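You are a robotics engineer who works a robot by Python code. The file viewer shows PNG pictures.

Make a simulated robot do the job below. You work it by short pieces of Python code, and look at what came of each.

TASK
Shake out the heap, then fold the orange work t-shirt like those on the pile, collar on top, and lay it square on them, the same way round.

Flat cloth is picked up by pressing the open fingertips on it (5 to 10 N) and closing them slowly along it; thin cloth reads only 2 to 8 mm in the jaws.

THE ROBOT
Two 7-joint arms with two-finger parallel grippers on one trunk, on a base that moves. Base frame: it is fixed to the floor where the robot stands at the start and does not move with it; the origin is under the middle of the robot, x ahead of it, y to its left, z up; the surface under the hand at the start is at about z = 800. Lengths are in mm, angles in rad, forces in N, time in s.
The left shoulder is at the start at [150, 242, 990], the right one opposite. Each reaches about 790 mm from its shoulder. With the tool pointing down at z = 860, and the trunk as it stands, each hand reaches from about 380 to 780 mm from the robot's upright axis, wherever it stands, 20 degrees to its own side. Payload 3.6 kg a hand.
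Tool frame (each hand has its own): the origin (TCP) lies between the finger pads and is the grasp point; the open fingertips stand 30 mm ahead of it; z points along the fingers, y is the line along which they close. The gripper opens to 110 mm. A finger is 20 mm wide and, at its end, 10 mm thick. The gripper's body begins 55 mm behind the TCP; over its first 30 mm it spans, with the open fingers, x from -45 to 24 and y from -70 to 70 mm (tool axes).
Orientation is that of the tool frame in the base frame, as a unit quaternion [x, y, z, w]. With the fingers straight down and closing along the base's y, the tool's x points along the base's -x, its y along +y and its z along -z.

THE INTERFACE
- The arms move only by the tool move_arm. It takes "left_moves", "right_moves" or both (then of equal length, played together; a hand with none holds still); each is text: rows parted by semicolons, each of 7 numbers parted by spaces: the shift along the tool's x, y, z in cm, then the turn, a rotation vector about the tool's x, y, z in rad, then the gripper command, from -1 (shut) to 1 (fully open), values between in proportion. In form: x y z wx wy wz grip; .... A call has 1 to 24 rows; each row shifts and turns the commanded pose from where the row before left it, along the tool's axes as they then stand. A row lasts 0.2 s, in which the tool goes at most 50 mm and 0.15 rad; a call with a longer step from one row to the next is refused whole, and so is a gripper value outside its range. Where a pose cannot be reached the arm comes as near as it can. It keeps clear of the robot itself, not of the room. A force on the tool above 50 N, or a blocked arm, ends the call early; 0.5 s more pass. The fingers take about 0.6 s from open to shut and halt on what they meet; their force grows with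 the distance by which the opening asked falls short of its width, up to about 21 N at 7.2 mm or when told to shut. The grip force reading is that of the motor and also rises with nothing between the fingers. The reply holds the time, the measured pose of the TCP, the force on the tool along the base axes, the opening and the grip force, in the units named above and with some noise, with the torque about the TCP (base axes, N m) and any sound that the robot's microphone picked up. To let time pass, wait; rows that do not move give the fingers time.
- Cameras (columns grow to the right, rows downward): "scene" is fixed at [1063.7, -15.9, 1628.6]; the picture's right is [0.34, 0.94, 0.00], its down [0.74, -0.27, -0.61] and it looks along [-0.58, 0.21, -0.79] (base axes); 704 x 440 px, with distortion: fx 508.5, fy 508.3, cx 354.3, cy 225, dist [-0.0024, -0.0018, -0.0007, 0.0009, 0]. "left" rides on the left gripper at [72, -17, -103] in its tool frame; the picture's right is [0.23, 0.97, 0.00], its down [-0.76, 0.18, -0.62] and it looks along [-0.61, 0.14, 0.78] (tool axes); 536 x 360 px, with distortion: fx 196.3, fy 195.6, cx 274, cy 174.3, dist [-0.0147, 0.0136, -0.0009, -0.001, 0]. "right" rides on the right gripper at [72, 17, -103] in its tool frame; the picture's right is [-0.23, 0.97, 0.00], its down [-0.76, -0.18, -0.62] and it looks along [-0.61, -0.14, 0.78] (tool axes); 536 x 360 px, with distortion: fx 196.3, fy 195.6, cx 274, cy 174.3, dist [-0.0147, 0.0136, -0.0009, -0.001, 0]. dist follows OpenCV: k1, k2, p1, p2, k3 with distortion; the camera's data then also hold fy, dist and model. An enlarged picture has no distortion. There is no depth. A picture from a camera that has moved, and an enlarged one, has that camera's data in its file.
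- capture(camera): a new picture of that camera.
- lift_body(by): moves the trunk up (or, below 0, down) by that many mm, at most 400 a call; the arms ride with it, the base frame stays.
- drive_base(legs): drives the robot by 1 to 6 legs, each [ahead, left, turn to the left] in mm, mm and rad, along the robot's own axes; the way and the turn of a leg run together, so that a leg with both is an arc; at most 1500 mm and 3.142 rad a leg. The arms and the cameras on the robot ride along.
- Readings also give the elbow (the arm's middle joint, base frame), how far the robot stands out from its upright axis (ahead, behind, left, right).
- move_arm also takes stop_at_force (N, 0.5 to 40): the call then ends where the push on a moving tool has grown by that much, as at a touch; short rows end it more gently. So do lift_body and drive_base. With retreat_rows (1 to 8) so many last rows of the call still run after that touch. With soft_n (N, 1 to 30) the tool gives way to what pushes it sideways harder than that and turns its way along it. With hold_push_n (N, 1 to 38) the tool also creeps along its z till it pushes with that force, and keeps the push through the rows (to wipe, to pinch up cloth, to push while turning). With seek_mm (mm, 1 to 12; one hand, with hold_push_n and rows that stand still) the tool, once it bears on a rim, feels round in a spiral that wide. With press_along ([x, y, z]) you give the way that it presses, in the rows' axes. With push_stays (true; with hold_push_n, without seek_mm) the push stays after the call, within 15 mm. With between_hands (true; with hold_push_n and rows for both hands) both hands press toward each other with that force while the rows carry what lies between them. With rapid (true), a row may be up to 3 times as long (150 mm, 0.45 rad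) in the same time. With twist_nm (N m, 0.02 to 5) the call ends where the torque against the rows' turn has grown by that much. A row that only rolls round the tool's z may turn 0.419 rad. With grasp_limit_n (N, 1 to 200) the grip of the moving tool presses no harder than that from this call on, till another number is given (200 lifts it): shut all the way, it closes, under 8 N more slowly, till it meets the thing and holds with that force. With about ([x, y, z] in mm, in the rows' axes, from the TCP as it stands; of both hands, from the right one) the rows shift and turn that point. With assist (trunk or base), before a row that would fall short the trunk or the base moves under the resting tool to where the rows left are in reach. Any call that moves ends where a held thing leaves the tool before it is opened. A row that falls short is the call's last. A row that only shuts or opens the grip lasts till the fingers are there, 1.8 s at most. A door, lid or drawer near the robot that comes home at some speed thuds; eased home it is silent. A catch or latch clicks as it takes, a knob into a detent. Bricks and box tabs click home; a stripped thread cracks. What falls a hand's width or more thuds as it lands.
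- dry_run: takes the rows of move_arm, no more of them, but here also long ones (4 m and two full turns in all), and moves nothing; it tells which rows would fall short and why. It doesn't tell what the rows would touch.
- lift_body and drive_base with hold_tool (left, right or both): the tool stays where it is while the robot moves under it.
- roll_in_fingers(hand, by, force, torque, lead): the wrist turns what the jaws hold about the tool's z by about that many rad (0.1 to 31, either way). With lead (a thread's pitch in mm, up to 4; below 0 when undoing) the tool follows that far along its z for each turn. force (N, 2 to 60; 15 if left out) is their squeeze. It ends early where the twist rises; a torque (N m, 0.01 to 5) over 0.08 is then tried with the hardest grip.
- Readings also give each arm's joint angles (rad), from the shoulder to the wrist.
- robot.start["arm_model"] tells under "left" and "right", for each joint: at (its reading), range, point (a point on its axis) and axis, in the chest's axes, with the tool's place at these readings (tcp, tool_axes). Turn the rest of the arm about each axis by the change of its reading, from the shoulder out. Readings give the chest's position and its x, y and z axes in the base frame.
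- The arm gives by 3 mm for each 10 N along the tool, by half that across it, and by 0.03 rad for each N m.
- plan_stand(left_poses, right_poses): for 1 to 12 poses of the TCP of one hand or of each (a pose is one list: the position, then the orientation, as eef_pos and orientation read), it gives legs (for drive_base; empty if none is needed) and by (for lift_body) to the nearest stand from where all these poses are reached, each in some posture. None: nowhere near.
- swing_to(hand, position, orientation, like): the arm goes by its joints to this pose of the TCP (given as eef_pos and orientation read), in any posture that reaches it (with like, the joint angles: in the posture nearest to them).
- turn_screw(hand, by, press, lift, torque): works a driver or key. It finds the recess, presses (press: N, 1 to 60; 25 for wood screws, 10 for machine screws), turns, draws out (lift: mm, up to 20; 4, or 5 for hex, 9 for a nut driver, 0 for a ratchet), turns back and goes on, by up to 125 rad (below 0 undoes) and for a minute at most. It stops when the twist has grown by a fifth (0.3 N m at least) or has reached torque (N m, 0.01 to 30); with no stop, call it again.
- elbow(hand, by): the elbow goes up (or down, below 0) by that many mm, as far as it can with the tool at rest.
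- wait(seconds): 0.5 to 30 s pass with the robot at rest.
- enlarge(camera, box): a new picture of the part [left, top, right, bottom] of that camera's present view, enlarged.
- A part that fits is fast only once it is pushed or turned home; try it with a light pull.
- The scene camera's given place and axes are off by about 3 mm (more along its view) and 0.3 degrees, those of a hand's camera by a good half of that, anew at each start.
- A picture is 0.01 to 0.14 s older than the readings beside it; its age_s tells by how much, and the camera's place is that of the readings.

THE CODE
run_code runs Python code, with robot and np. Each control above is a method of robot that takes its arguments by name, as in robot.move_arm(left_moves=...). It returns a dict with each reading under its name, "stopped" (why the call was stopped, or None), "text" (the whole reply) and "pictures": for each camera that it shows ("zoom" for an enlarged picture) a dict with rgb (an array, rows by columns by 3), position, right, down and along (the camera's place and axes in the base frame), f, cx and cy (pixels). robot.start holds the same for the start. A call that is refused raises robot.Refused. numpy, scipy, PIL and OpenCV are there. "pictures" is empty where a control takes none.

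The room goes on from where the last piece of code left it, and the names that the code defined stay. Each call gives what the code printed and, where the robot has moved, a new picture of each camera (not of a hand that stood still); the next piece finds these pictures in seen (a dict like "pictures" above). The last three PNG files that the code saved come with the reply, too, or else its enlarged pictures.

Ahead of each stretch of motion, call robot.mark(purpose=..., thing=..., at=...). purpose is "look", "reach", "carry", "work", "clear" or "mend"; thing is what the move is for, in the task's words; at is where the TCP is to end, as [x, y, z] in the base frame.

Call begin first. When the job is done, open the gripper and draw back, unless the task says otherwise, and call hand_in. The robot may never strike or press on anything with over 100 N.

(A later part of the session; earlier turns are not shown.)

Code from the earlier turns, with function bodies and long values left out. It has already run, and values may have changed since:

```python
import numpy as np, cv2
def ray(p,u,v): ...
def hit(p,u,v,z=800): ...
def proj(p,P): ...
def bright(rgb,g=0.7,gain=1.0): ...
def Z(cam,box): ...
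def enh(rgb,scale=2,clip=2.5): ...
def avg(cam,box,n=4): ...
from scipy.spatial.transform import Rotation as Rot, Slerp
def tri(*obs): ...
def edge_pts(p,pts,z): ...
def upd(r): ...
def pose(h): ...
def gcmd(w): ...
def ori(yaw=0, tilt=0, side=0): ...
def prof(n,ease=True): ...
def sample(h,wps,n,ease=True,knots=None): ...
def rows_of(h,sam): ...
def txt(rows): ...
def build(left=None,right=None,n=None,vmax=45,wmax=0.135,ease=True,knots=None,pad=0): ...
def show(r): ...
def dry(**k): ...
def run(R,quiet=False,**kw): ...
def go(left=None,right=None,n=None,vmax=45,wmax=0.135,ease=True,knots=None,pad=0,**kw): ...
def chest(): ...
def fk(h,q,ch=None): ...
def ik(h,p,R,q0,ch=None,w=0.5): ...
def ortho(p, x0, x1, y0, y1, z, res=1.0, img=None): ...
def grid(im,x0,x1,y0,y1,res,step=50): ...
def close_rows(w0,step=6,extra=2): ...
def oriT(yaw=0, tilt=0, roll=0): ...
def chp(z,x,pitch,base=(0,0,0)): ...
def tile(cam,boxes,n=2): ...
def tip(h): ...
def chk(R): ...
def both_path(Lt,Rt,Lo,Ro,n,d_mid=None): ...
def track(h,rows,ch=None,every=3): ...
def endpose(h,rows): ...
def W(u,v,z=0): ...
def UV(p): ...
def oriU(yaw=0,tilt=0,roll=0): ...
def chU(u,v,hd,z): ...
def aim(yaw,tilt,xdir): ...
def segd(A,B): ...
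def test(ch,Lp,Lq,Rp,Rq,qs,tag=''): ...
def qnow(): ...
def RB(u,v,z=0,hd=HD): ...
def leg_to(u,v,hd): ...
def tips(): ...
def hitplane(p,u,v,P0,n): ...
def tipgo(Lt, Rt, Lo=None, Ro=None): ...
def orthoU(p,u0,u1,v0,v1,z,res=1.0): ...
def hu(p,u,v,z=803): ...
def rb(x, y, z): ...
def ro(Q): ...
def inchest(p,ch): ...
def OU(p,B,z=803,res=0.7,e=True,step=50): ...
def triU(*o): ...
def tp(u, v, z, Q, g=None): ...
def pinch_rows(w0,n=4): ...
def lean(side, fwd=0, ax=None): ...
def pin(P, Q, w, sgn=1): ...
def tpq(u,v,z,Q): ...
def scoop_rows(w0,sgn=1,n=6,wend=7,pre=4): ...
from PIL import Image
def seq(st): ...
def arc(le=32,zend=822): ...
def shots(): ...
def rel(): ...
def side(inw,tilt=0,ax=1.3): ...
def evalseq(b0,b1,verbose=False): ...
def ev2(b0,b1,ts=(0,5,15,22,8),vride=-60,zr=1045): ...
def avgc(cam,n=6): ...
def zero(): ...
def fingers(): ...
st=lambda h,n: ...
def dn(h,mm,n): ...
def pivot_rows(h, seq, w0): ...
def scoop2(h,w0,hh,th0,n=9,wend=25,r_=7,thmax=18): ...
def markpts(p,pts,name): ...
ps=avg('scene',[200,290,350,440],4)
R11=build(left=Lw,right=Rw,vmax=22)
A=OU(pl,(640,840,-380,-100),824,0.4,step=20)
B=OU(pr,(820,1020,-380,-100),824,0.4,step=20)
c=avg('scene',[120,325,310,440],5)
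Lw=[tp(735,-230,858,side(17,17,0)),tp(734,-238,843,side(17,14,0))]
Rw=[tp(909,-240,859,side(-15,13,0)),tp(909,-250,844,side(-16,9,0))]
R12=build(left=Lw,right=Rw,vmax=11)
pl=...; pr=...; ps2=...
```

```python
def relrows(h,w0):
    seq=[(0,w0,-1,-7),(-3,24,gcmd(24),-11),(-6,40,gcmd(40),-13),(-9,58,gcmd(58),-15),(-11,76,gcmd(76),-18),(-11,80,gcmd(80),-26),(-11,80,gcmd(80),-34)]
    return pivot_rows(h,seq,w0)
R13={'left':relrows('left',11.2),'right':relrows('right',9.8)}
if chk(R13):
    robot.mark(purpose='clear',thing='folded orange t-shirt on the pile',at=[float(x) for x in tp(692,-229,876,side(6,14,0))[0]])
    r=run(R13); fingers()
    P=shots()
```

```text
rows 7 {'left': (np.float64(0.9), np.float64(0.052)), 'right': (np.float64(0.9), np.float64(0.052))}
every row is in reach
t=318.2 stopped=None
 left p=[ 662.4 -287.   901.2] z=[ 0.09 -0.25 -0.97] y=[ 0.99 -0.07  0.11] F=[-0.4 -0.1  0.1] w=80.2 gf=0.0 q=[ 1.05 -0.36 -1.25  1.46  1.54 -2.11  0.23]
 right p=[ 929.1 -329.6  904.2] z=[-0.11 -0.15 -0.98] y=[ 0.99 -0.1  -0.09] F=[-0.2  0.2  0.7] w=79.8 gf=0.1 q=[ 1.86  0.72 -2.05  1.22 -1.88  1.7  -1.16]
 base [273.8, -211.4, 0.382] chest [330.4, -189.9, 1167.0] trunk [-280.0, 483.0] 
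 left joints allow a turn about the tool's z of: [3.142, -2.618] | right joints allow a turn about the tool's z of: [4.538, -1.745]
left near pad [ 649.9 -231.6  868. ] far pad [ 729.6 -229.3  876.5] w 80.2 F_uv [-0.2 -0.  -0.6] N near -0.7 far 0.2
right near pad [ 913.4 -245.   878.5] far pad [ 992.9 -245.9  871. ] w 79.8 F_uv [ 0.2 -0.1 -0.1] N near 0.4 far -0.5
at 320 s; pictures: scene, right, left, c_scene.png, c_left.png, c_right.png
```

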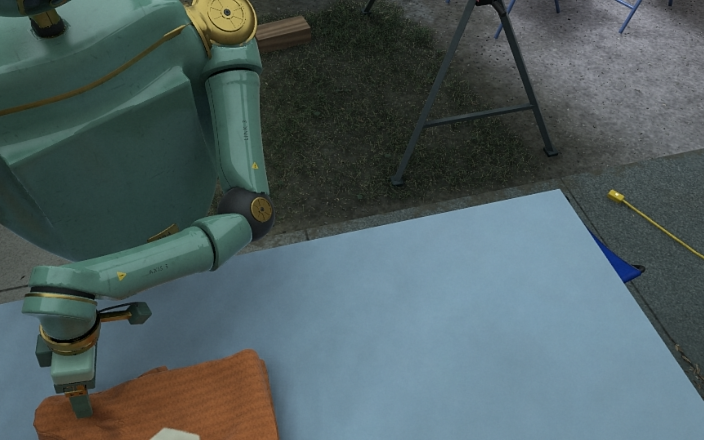

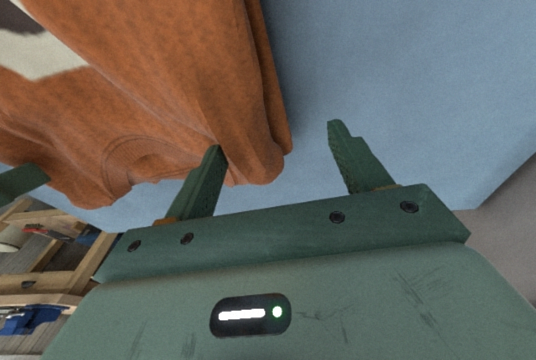

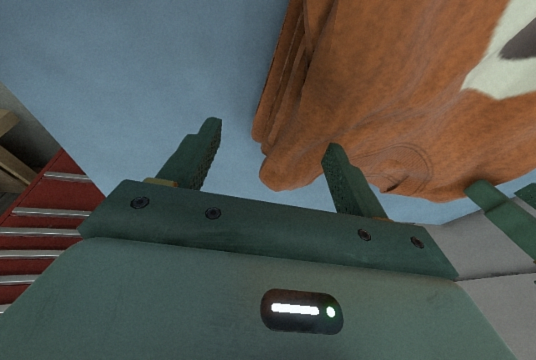

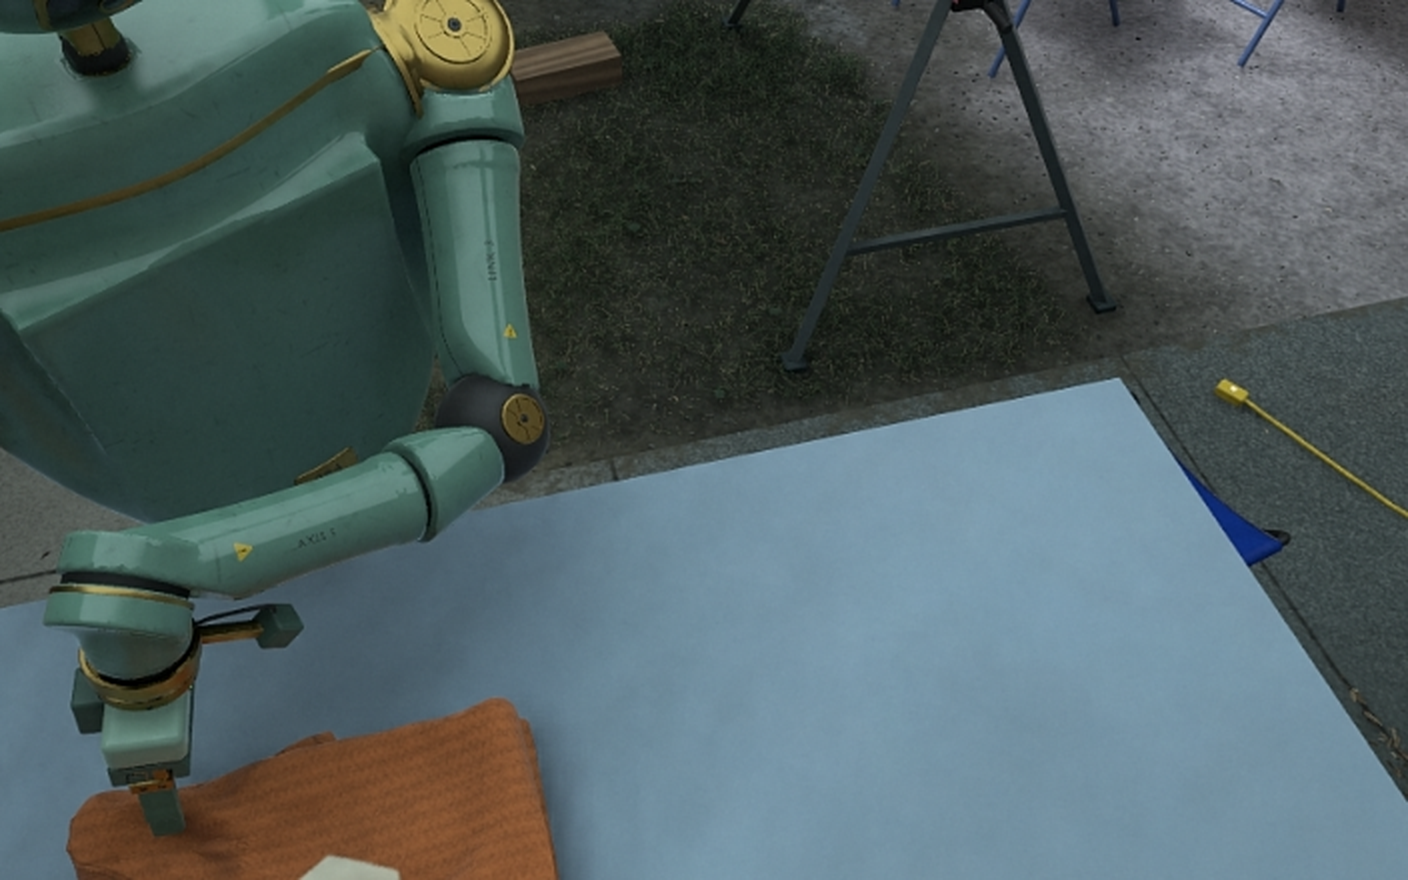

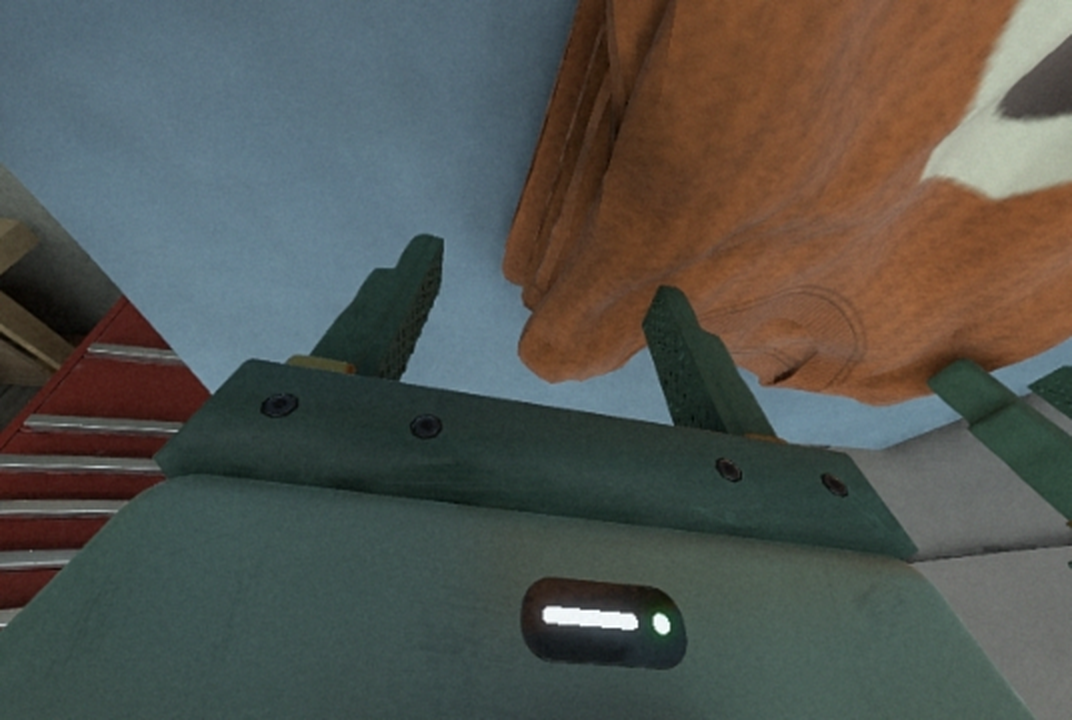

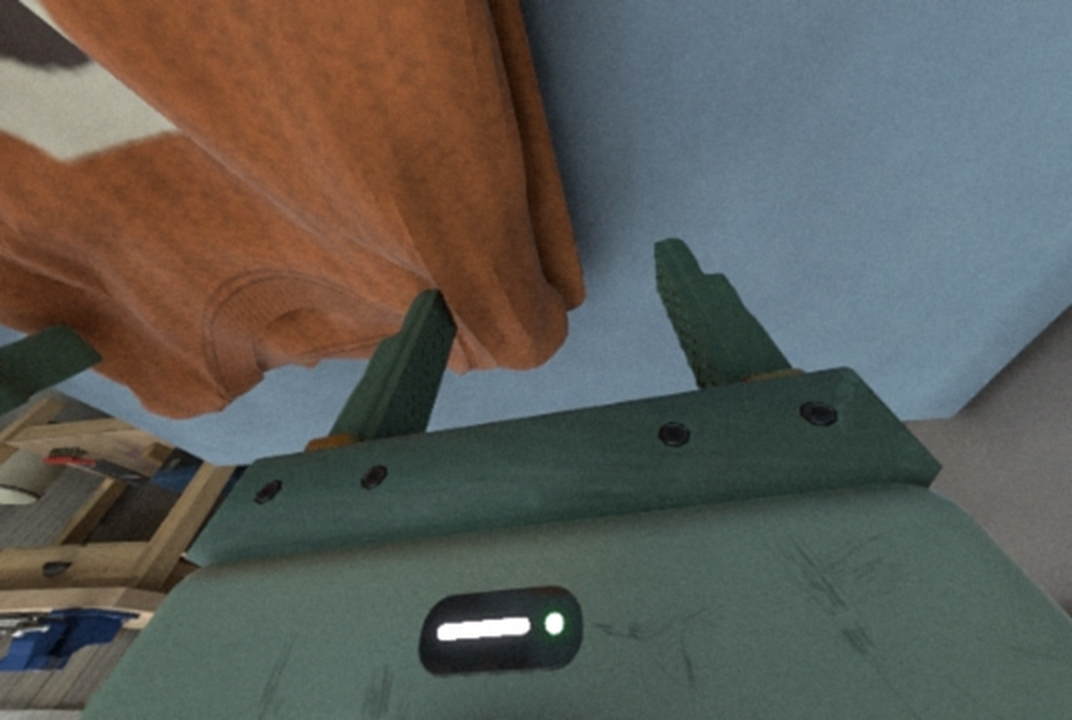

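```python
pl1=avgc('left',8); pr1=avgc('right',8)
a=avg('left',[220,0,480,215],6); Image.fromarray(enh(a['rgb'],2,2.5)).save('/tmp/a.png')
b=avg('right',[50,0,320,215],6); Image.fromarray(enh(b['rgb'],2,2.5)).save('/tmp/b.png')
c=avg('scene',[20,335,200,440],6); Image.fromarray(enh(c['rgb'],1.5,2)).save('/tmp/c.png')
print(UV(pl1['position']),UV(pr1['position']))
```

```text
[ 657.482 -128.194  981.   ] [ 982.119 -153.656  991.4  ]
at 328 s; pictures: a.png, b.png, c.png
```

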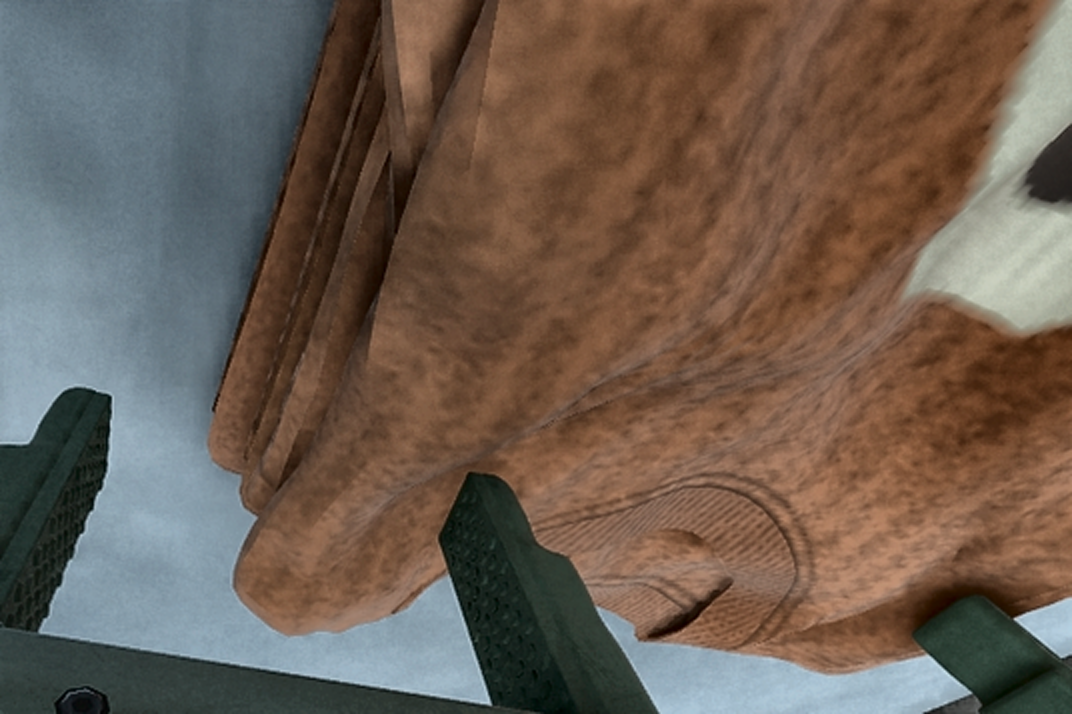

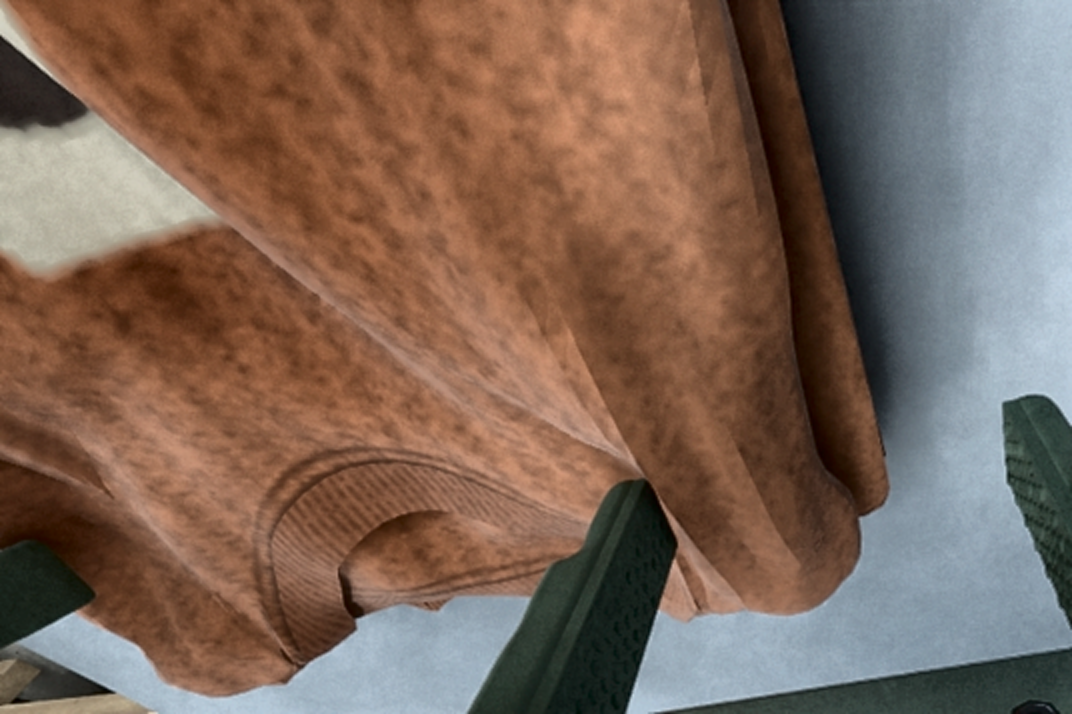

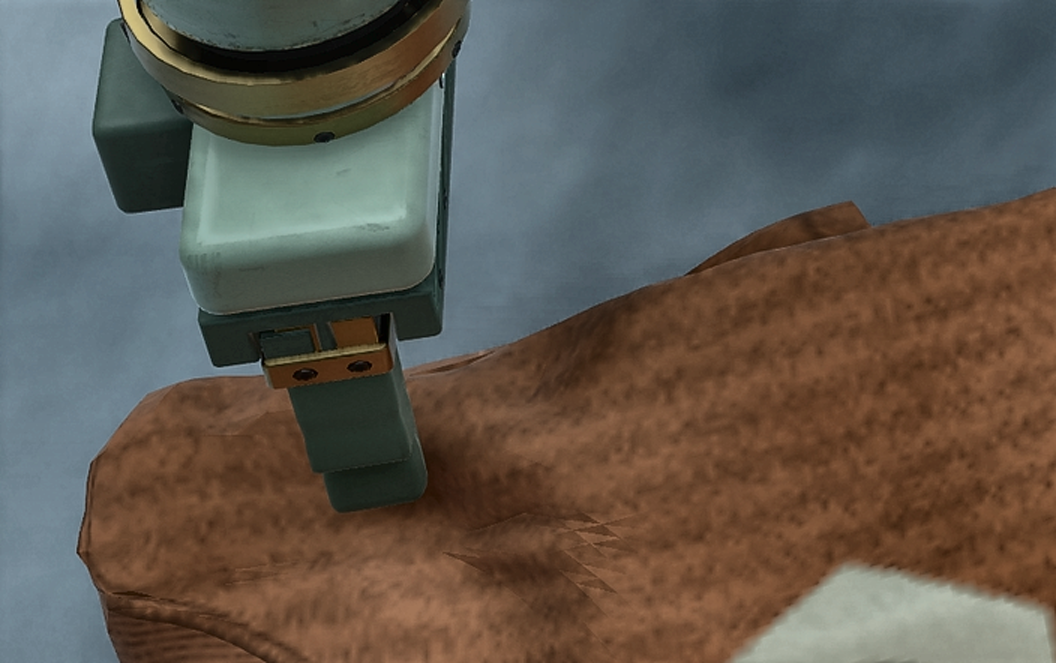

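```python
def atU(p,x,y,u):
    o=UV(p['position']); d=UV(np.array(p['position'])+ray(p,x,y))-o
    return (o+d*(u-o[0])/d[0]).round()
def outline(p,xs,y0,y1):
    rgb=cv2.GaussianBlur(p['rgb'],(0,0),0.8).astype(float); m=(rgb[...,0]>1.35*rgb[...,2])&(rgb[...,0]>1.25*rgb[...,1])&(rgb[...,0]>40)
    out=[]
    for x in xs:
        y=y0
        while y<y1 and (m[y,x] or m[y+1:y+3,x].any()): y+=1
        out.append((x,y))
    return out
print('far crest from left cam')
for x,y in outline(pl1,[400,415,430,440,455,505,520,533],150,215): print((x,y),atU(pl1,x,y,915),atU(pl1,x,y,930))
print('near crest from right cam')
for x,y in outline(pr1,[2,10,55,70,85,95,110],140,215): print((x,y),atU(pr1,x,y,730),atU(pr1,x,y,710))
print('collar front',triU((a,745/2,478/2),(b,335/2,455/2)))
print('collar inner front',triU((a,700/2,536/2),(b,395/2,516/2)))
print('print near corner',triU((a,900/2,300/2),(c,1056/1.5,612/1.5)))
print('print corner -v near', triU((b,45/2,278/2),(a,905/2,298/2)))
print('print corner -v far', triU((b,225/2,222/2),(a,1025/2,335/2)))
print('near shoulder', triU((a,290/2,632/2),(c,90/1.5,460/1.5)))
print('near shoulder', triU((b,215/2,695/2),(c,90/1.5,460/1.5)))
print('near collar seam', triU((b,295/2,668/2),(c,100/1.5,592/1.5)))
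```

```text
far crest from left cam
(400, 194) [ 915. -328.  837.] [ 930. -339.  828.]
(415, 197) [ 915. -309.  853.] [ 930. -319.  846.]
(430, 200) [ 915. -293.  867.] [ 930. -302.  860.]
(440, 202) [ 915. -283.  875.] [ 930. -292.  869.]
(455, 199) [ 915. -267.  879.] [ 930. -275.  874.]
(505, 182) [ 915. -223.  886.] [ 930. -228.  880.]
(520, 176) [ 915. -212.  886.] [ 930. -217.  881.]
(533, 169) [ 915. -203.  885.] [ 930. -207.  880.]
near crest from right cam
(2, 162) [ 730. -214.  888.] [ 710. -219.  879.]
(10, 165) [ 730. -218.  887.] [ 710. -223.  879.]
(55, 189) [ 730. -253.  887.] [ 710. -260.  879.]
(70, 200) [ 730. -269.  889.] [ 710. -278.  881.]
(85, 209) [ 730. -286.  890.] [ 710. -296.  882.]
(95, 208) [ 730. -293.  884.] [ 710. -304.  876.]
(110, 205) [ 730. -305.  873.] [ 710. -317.  863.]
collar front (array([ 821.4, -223.3,  857.7]), [3.8, 3.8])
collar inner front (array([ 824.5, -244.6,  860.3]), [3.3, 3.3])
print near corner (array([ 795.4, -122.3,  861.2]), [41.9, 41.9])
print corner -v near (array([ 802.8, -168.5,  863.8]), [3.7, 3.7])
print corner -v far (array([ 845.9, -169.8,  858.6]), [2.8, 2.8])
near shoulder (array([ 708.8, -309.4,  867.5]), [4.4, 4.4])
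near shoulder (array([ 710.4, -302.9,  880.6]), [3.3, 3.3])
near collar seam (array([ 741.1, -301.8,  872. ]), [2.5, 2.5])
at 328 s; pictures: none, as the robot has not moved
```

```python
Lw=[pin((735,-236,866),side(10,14,0),80,-1),pin((720,-241,855),side(13,14,0),80,-1),pin((697,-243,852),side(13,14,0),80,-1),pin((686,-238,872),side(11,14,0),80,-1),pin((684,-225,915),side(8,14,0),80,-1)]
Rw=[pin((908,-250,868),side(-7,7,0),80,1),pin((924,-253,857),side(-8,5,0),80,1),pin((947,-254,854),side(-7,4,0),80,1),pin((957,-250,874),side(-4,4,0),80,1),pin((955,-238,917),side(-1,4,0),80,1)]
R14=build(left=Lw,right=Rw,n=14,ease=False,knots=[2,5,9,11,14])
print(chk(R14))
qs=qnow(); ch=chU(292,-185,27.3,1167)
for x,y in zip(Lw,Rw): test(ch,x[0],x[1],y[0],y[1],qs)
```

```text
rows 14 {'left': (np.float64(1.8), np.float64(0.032)), 'right': (np.float64(1.8), np.float64(0.026))}
every row is in reach
True
 L [ 1.  -0.4 -1.3  1.5  1.4 -2.   0.2] e0 R [ 1.8  0.7 -2.   1.2 -1.9  1.7 -1.2] e0 gap 230 elbz 983.0 1172.0
 L [ 1.  -0.3 -1.3  1.5  1.3 -2.   0.2] e0 R [ 1.8  0.7 -2.   1.1 -1.8  1.7 -1.3] e0 gap 222 elbz 970.0 1161.0
 L [ 1.  -0.3 -1.4  1.6  1.3 -2.   0.3] e0 R [ 1.7  0.7 -2.   0.9 -1.8  1.6 -1.4] e0 gap 213 elbz 962.0 1154.0
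 L [ 1.  -0.3 -1.4  1.7  1.5 -2.1  0.4] e0 R [ 1.8  0.7 -2.   1.  -1.8  1.6 -1.3] e0 gap 210 elbz 972.0 1166.0
 L [ 1.1 -0.3 -1.3  1.7  1.7 -2.2  0.5] e0 R [ 1.9  0.7 -2.   1.1 -1.9  1.7 -1.3] e0 gap 214 elbz 1006.0 1193.0
at 328 s; pictures: scene
```

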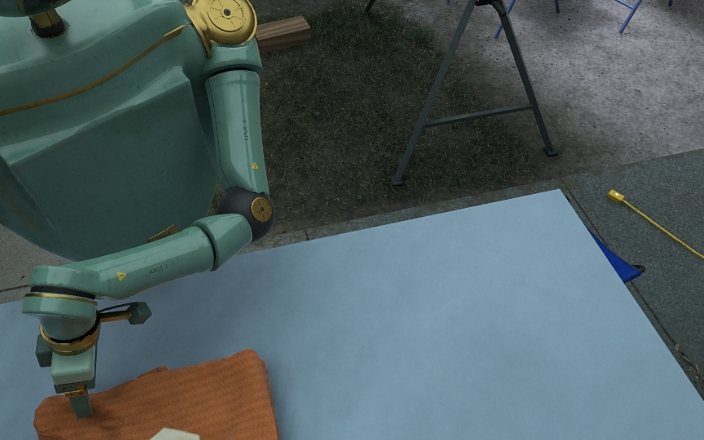

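```python
robot.mark(purpose='work',thing='smooth the side edges of the folded orange t-shirt on the pile',at=[float(x) for x in Lw[-1][0]])
r=run(R14); fingers()
P=shots()
```

```text
t=331.2 stopped=None
 left p=[ 616.5 -278.8  939.3] z=[ 0.12 -0.25 -0.96] y=[ 0.99 -0.06  0.13] F=[-0.5 -0.1  0.2] w=80.2 gf=0.0 q=[ 1.11 -0.3  -1.29  1.72  1.71 -2.25  0.53]
 right p=[ 968.8 -329.3  945.9] z=[-0.02 -0.06 -1.  ] y=[ 0.99 -0.1  -0.02] F=[-0.2  0.4  0.7] w=79.8 gf=0.1 q=[ 1.9   0.71 -2.    1.11 -1.85  1.68 -1.25]
 base [273.8, -211.4, 0.382] chest [330.4, -190.1, 1167.2] trunk [-280.0, 483.0] 
 left joints allow a turn about the tool's z of: [2.618, -2.443] | right joints allow a turn about the tool's z of: [4.363, -1.745]
left near pad [ 604.4 -228.   905.1] far pad [ 683.9 -225.2  915.8] w 80.2 F_uv [-0.3 -0.  -0.5] N near -0.8 far 0.4
right near pad [ 955.1 -238.4  916.6] far pad [1034.9 -238.9  915.3] w 79.8 F_uv [ 0.2  0.1 -0.1] N near 0.3 far -0.4
at 331 s; pictures: scene, right, left, c_scene.png, c_left.png, c_right.png
```

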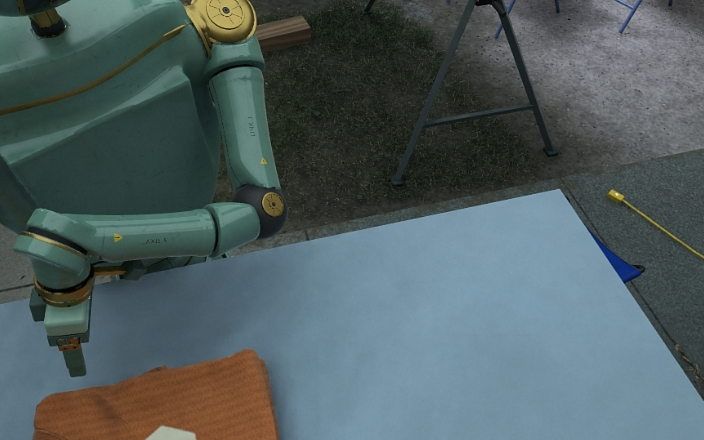

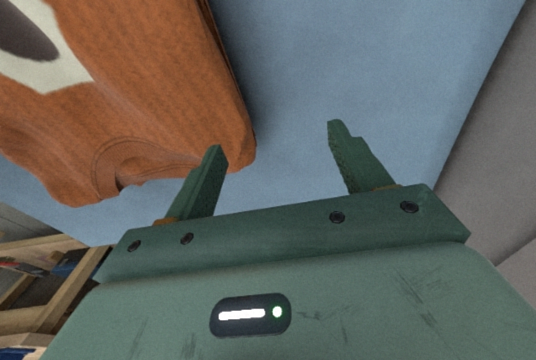

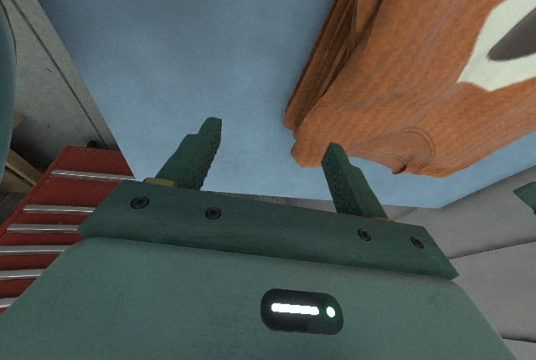

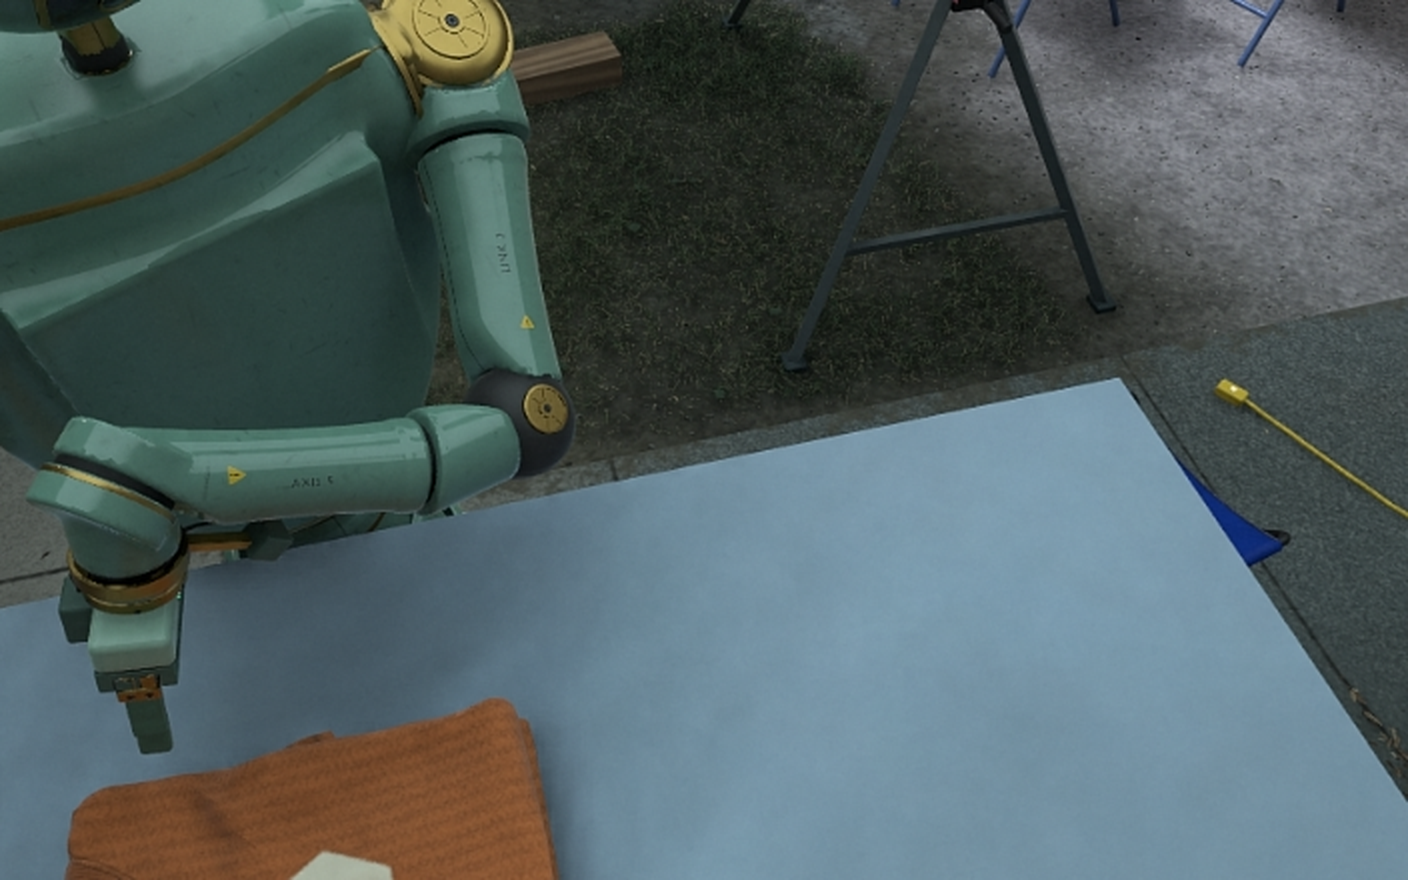

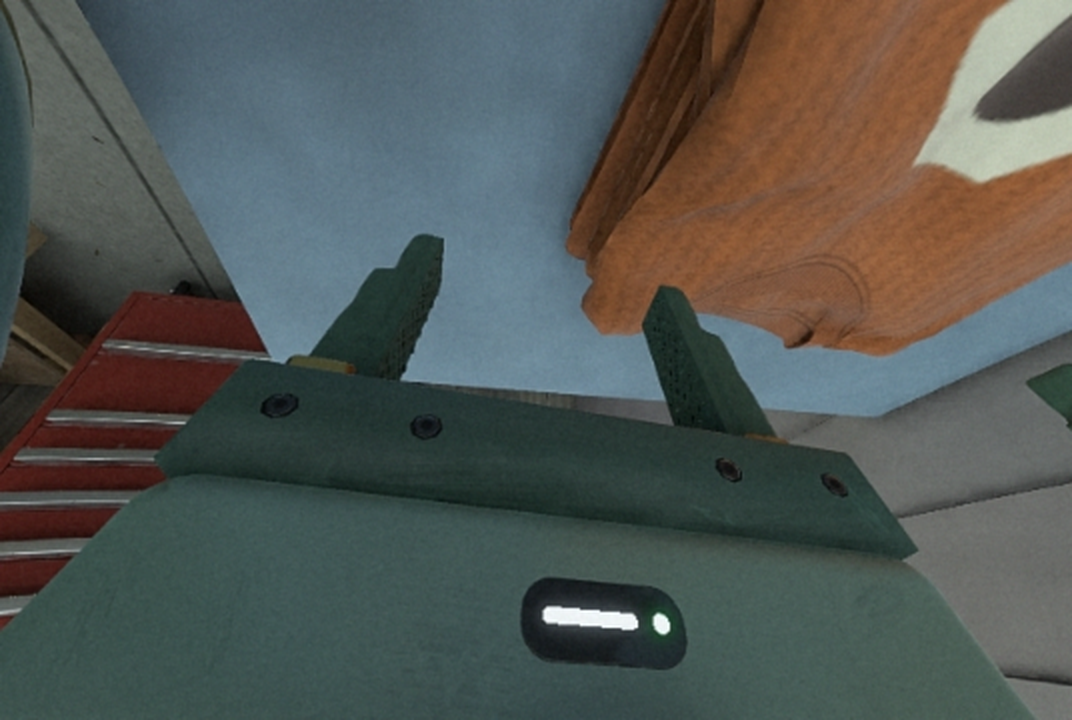

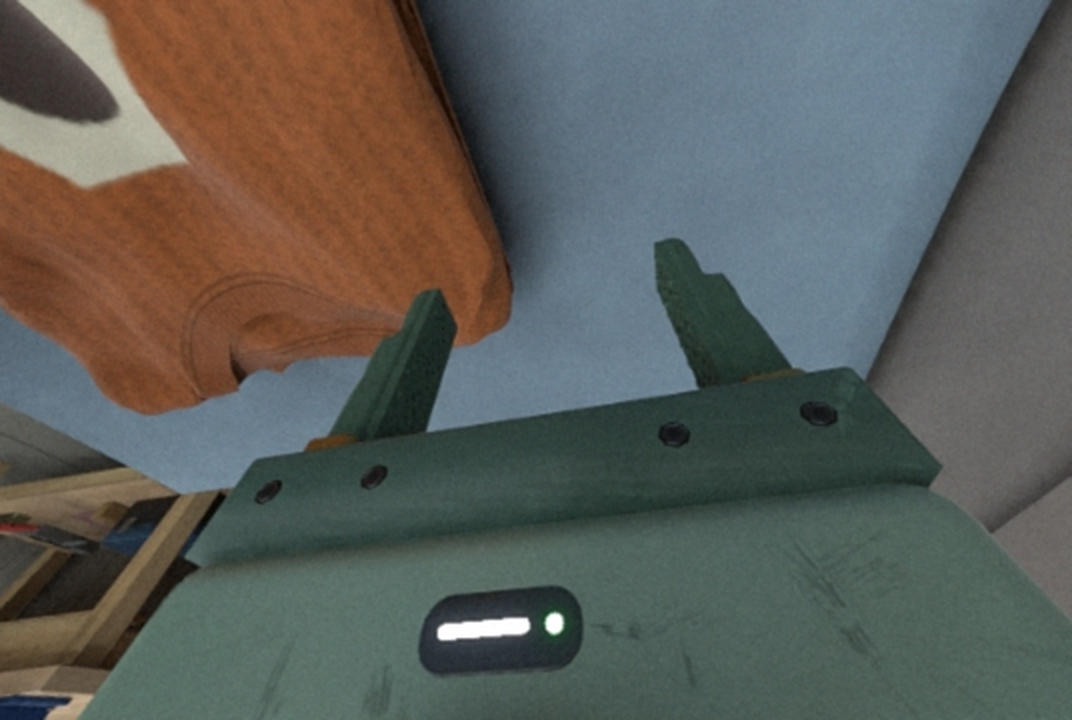

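```python
pl2=avgc('left',8); pr2=avgc('right',8)
print('far crest from left cam')
for x,y in outline(pl2,[415,430,440,455,470,490,505,520,533],115,200): print((x,y),atU(pl2,x,y,930),atU(pl2,x,y,950))
print('near crest from right cam')
for x,y in outline(pr2,[2,15,30,42,55,70,85,100],130,215): print((x,y),atU(pr2,x,y,715),atU(pr2,x,y,695))
a=avg('left',[270,0,470,190],6); Image.fromarray(enh(a['rgb'],2,2.5)).save('/tmp/a.png')
b=avg('right',[0,0,290,215],6); Image.fromarray(enh(b['rgb'],2,2.5)).save('/tmp/b.png')
c=avg('scene',[20,320,300,440],6); Image.fromarray(np.vstack([cv2.resize(enh(c['rgb'],1,2),(978,614)),OU(c,(620,860,-340,100),858,0.45,step=20)[:,:978]])).save('/tmp/c.png')
```

```text
far crest from left cam
(415, 174) [ 930. -324.  836.] [ 950. -336.  825.]
(430, 176) [ 930. -305.  854.] [ 950. -316.  844.]
(440, 177) [ 930. -293.  864.] [ 950. -304.  855.]
(455, 171) [ 930. -272.  868.] [ 950. -282.  859.]
(470, 165) [ 930. -254.  872.] [ 950. -262.  863.]
(490, 153) [ 930. -230.  872.] [ 950. -237.  863.]
(505, 145) [ 930. -215.  873.] [ 950. -221.  863.]
(520, 137) [ 930. -202.  873.] [ 950. -207.  864.]
(533, 130) [ 930. -191.  873.] [ 950. -195.  864.]
near crest from right cam
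(2, 154) [ 715. -213.  878.] [ 695. -217.  867.]
(15, 163) [ 715. -225.  879.] [ 695. -229.  868.]
(30, 172) [ 715. -239.  879.] [ 695. -244.  868.]
(42, 183) [ 715. -254.  881.] [ 695. -260.  871.]
(55, 199) [ 715. -274.  888.] [ 695. -282.  878.]
(70, 206) [ 715. -291.  886.] [ 695. -300.  876.]
(85, 205) [ 715. -304.  875.] [ 695. -314.  864.]
(100, 201) [ 715. -315.  859.] [ 695. -326.  846.]
at 331 s; pictures: a.png, b.png, c.png
```

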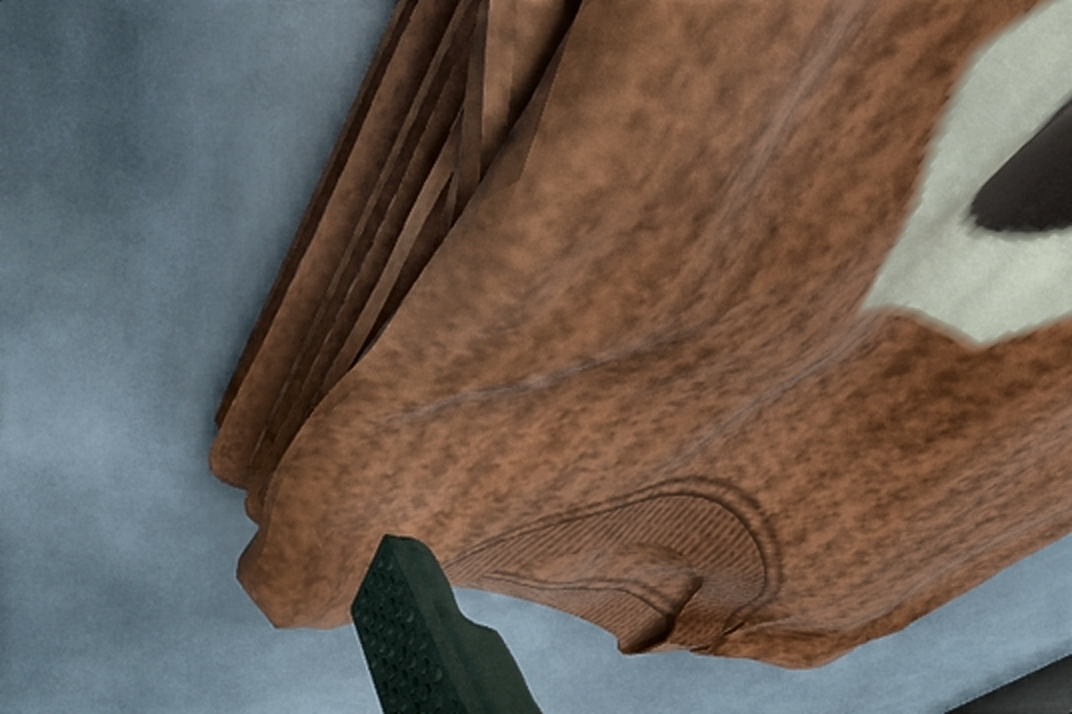

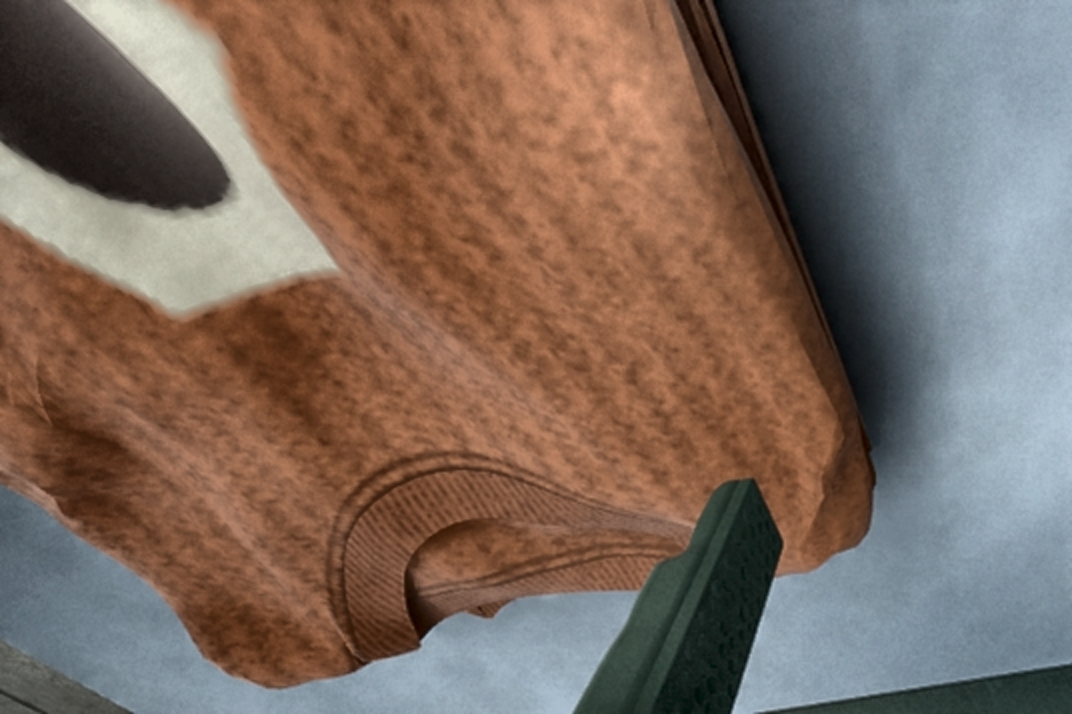

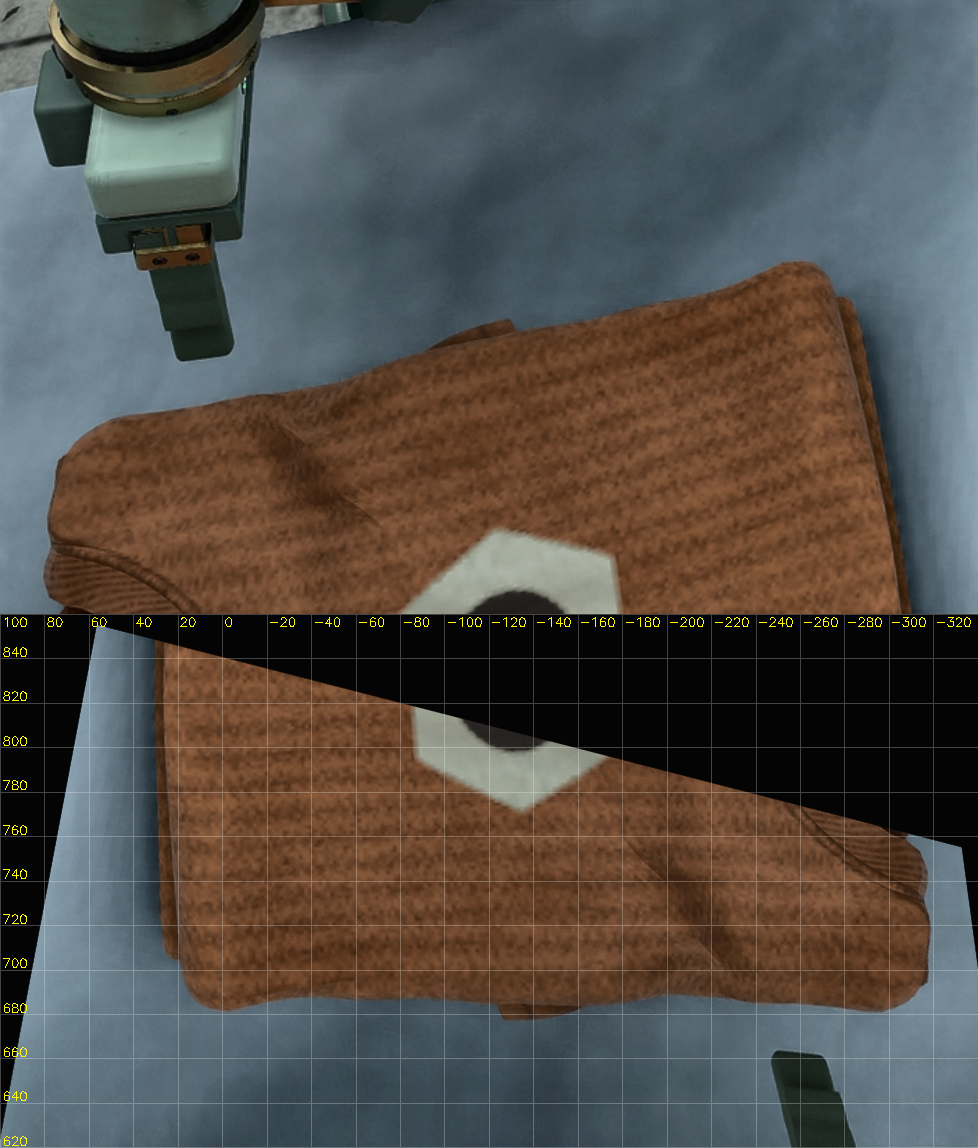

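```python
QL=lean(0,8,0)*Rot.from_euler('z',50,degrees=True); QR=lean(5,8,0)*Rot.from_euler('z',5,degrees=True)
Lw=[tp(640,-170,980,Slerp([0,1],Rot.concatenate([pose('left')[1],QL]))(0.35),gcmd(90)),tp(640,30,1060,QL,1)]
Rw=[tp(945,-290,1000,Slerp([0,1],Rot.concatenate([pose('right')[1],QR]))(0.35),gcmd(90)),tp(780,-400,1060,QR,1)]
R15=build(left=Lw,right=Rw,vmax=35)
qs=qnow(); ch=chU(292,-185,27.3,1167)
for x,y in zip(Lw,Rw): test(ch,x[0],x[1],y[0],y[1],qs)
if chk(R15):
    robot.mark(purpose='clear',thing='hands clear of the pile of folded t-shirts',at=[float(x) for x in Lw[-1][0]])
    r=run(R15); tips()
    P=shots()
```

```text
L [ 1.5 -0.2 -1.3  1.9  2.  -2.2  0.9] e0 R [ 2.2  1.  -2.1  1.6 -2.   1.8 -1.7] e0 gap 259 elbz 1089.0 1237.0
 L [ 1.8  0.3 -1.3  2.   2.5 -2.3  1.1] e0 R [ 2.3  1.7 -1.6  2.3 -2.2  2.3 -2.8] e0 gap 420 elbz 1193.0 1157.0
rows 15 {'left': (np.float64(2.7), np.float64(0.069)), 'right': (np.float64(2.9), np.float64(0.124))}
every row is in reach
t=334.6 stopped=None
 left p=[ 637.3  -28.8 1087.2] z=[ 0.14 -0.02 -0.99] y=[0.82 0.57 0.1 ] F=[-0.2 -0.2  0.3] w=109.2 gf=0.0 q=[ 1.74  0.34 -1.2   1.99  2.47 -2.34  1.16]
 right p=[ 733.3 -473.5 1090.3] z=[ 0.15  0.07 -0.99] y=[0.18 0.98 0.1 ] F=[0.  0.4 0.7] w=107.8 gf=0.2 q=[ 2.54  1.71 -1.86  2.3  -2.29  2.38 -2.83]
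 base [273.8, -211.4, 0.382] chest [330.2, -190.0, 1167.1] trunk [-280.0, 483.0] 
 left joints allow a turn about the tool's z of: [4.538, -2.967] | right joints allow a turn about the tool's z of: [5.934, -0.175]
tipsUV [ 640.   31. 1067.] [ 778. -401. 1071.] d 453 baseUV [ 292. -185.] hd 27.3
at 335 s; pictures: scene, right, left, c_scene.png, c_left.png, c_right.png
```

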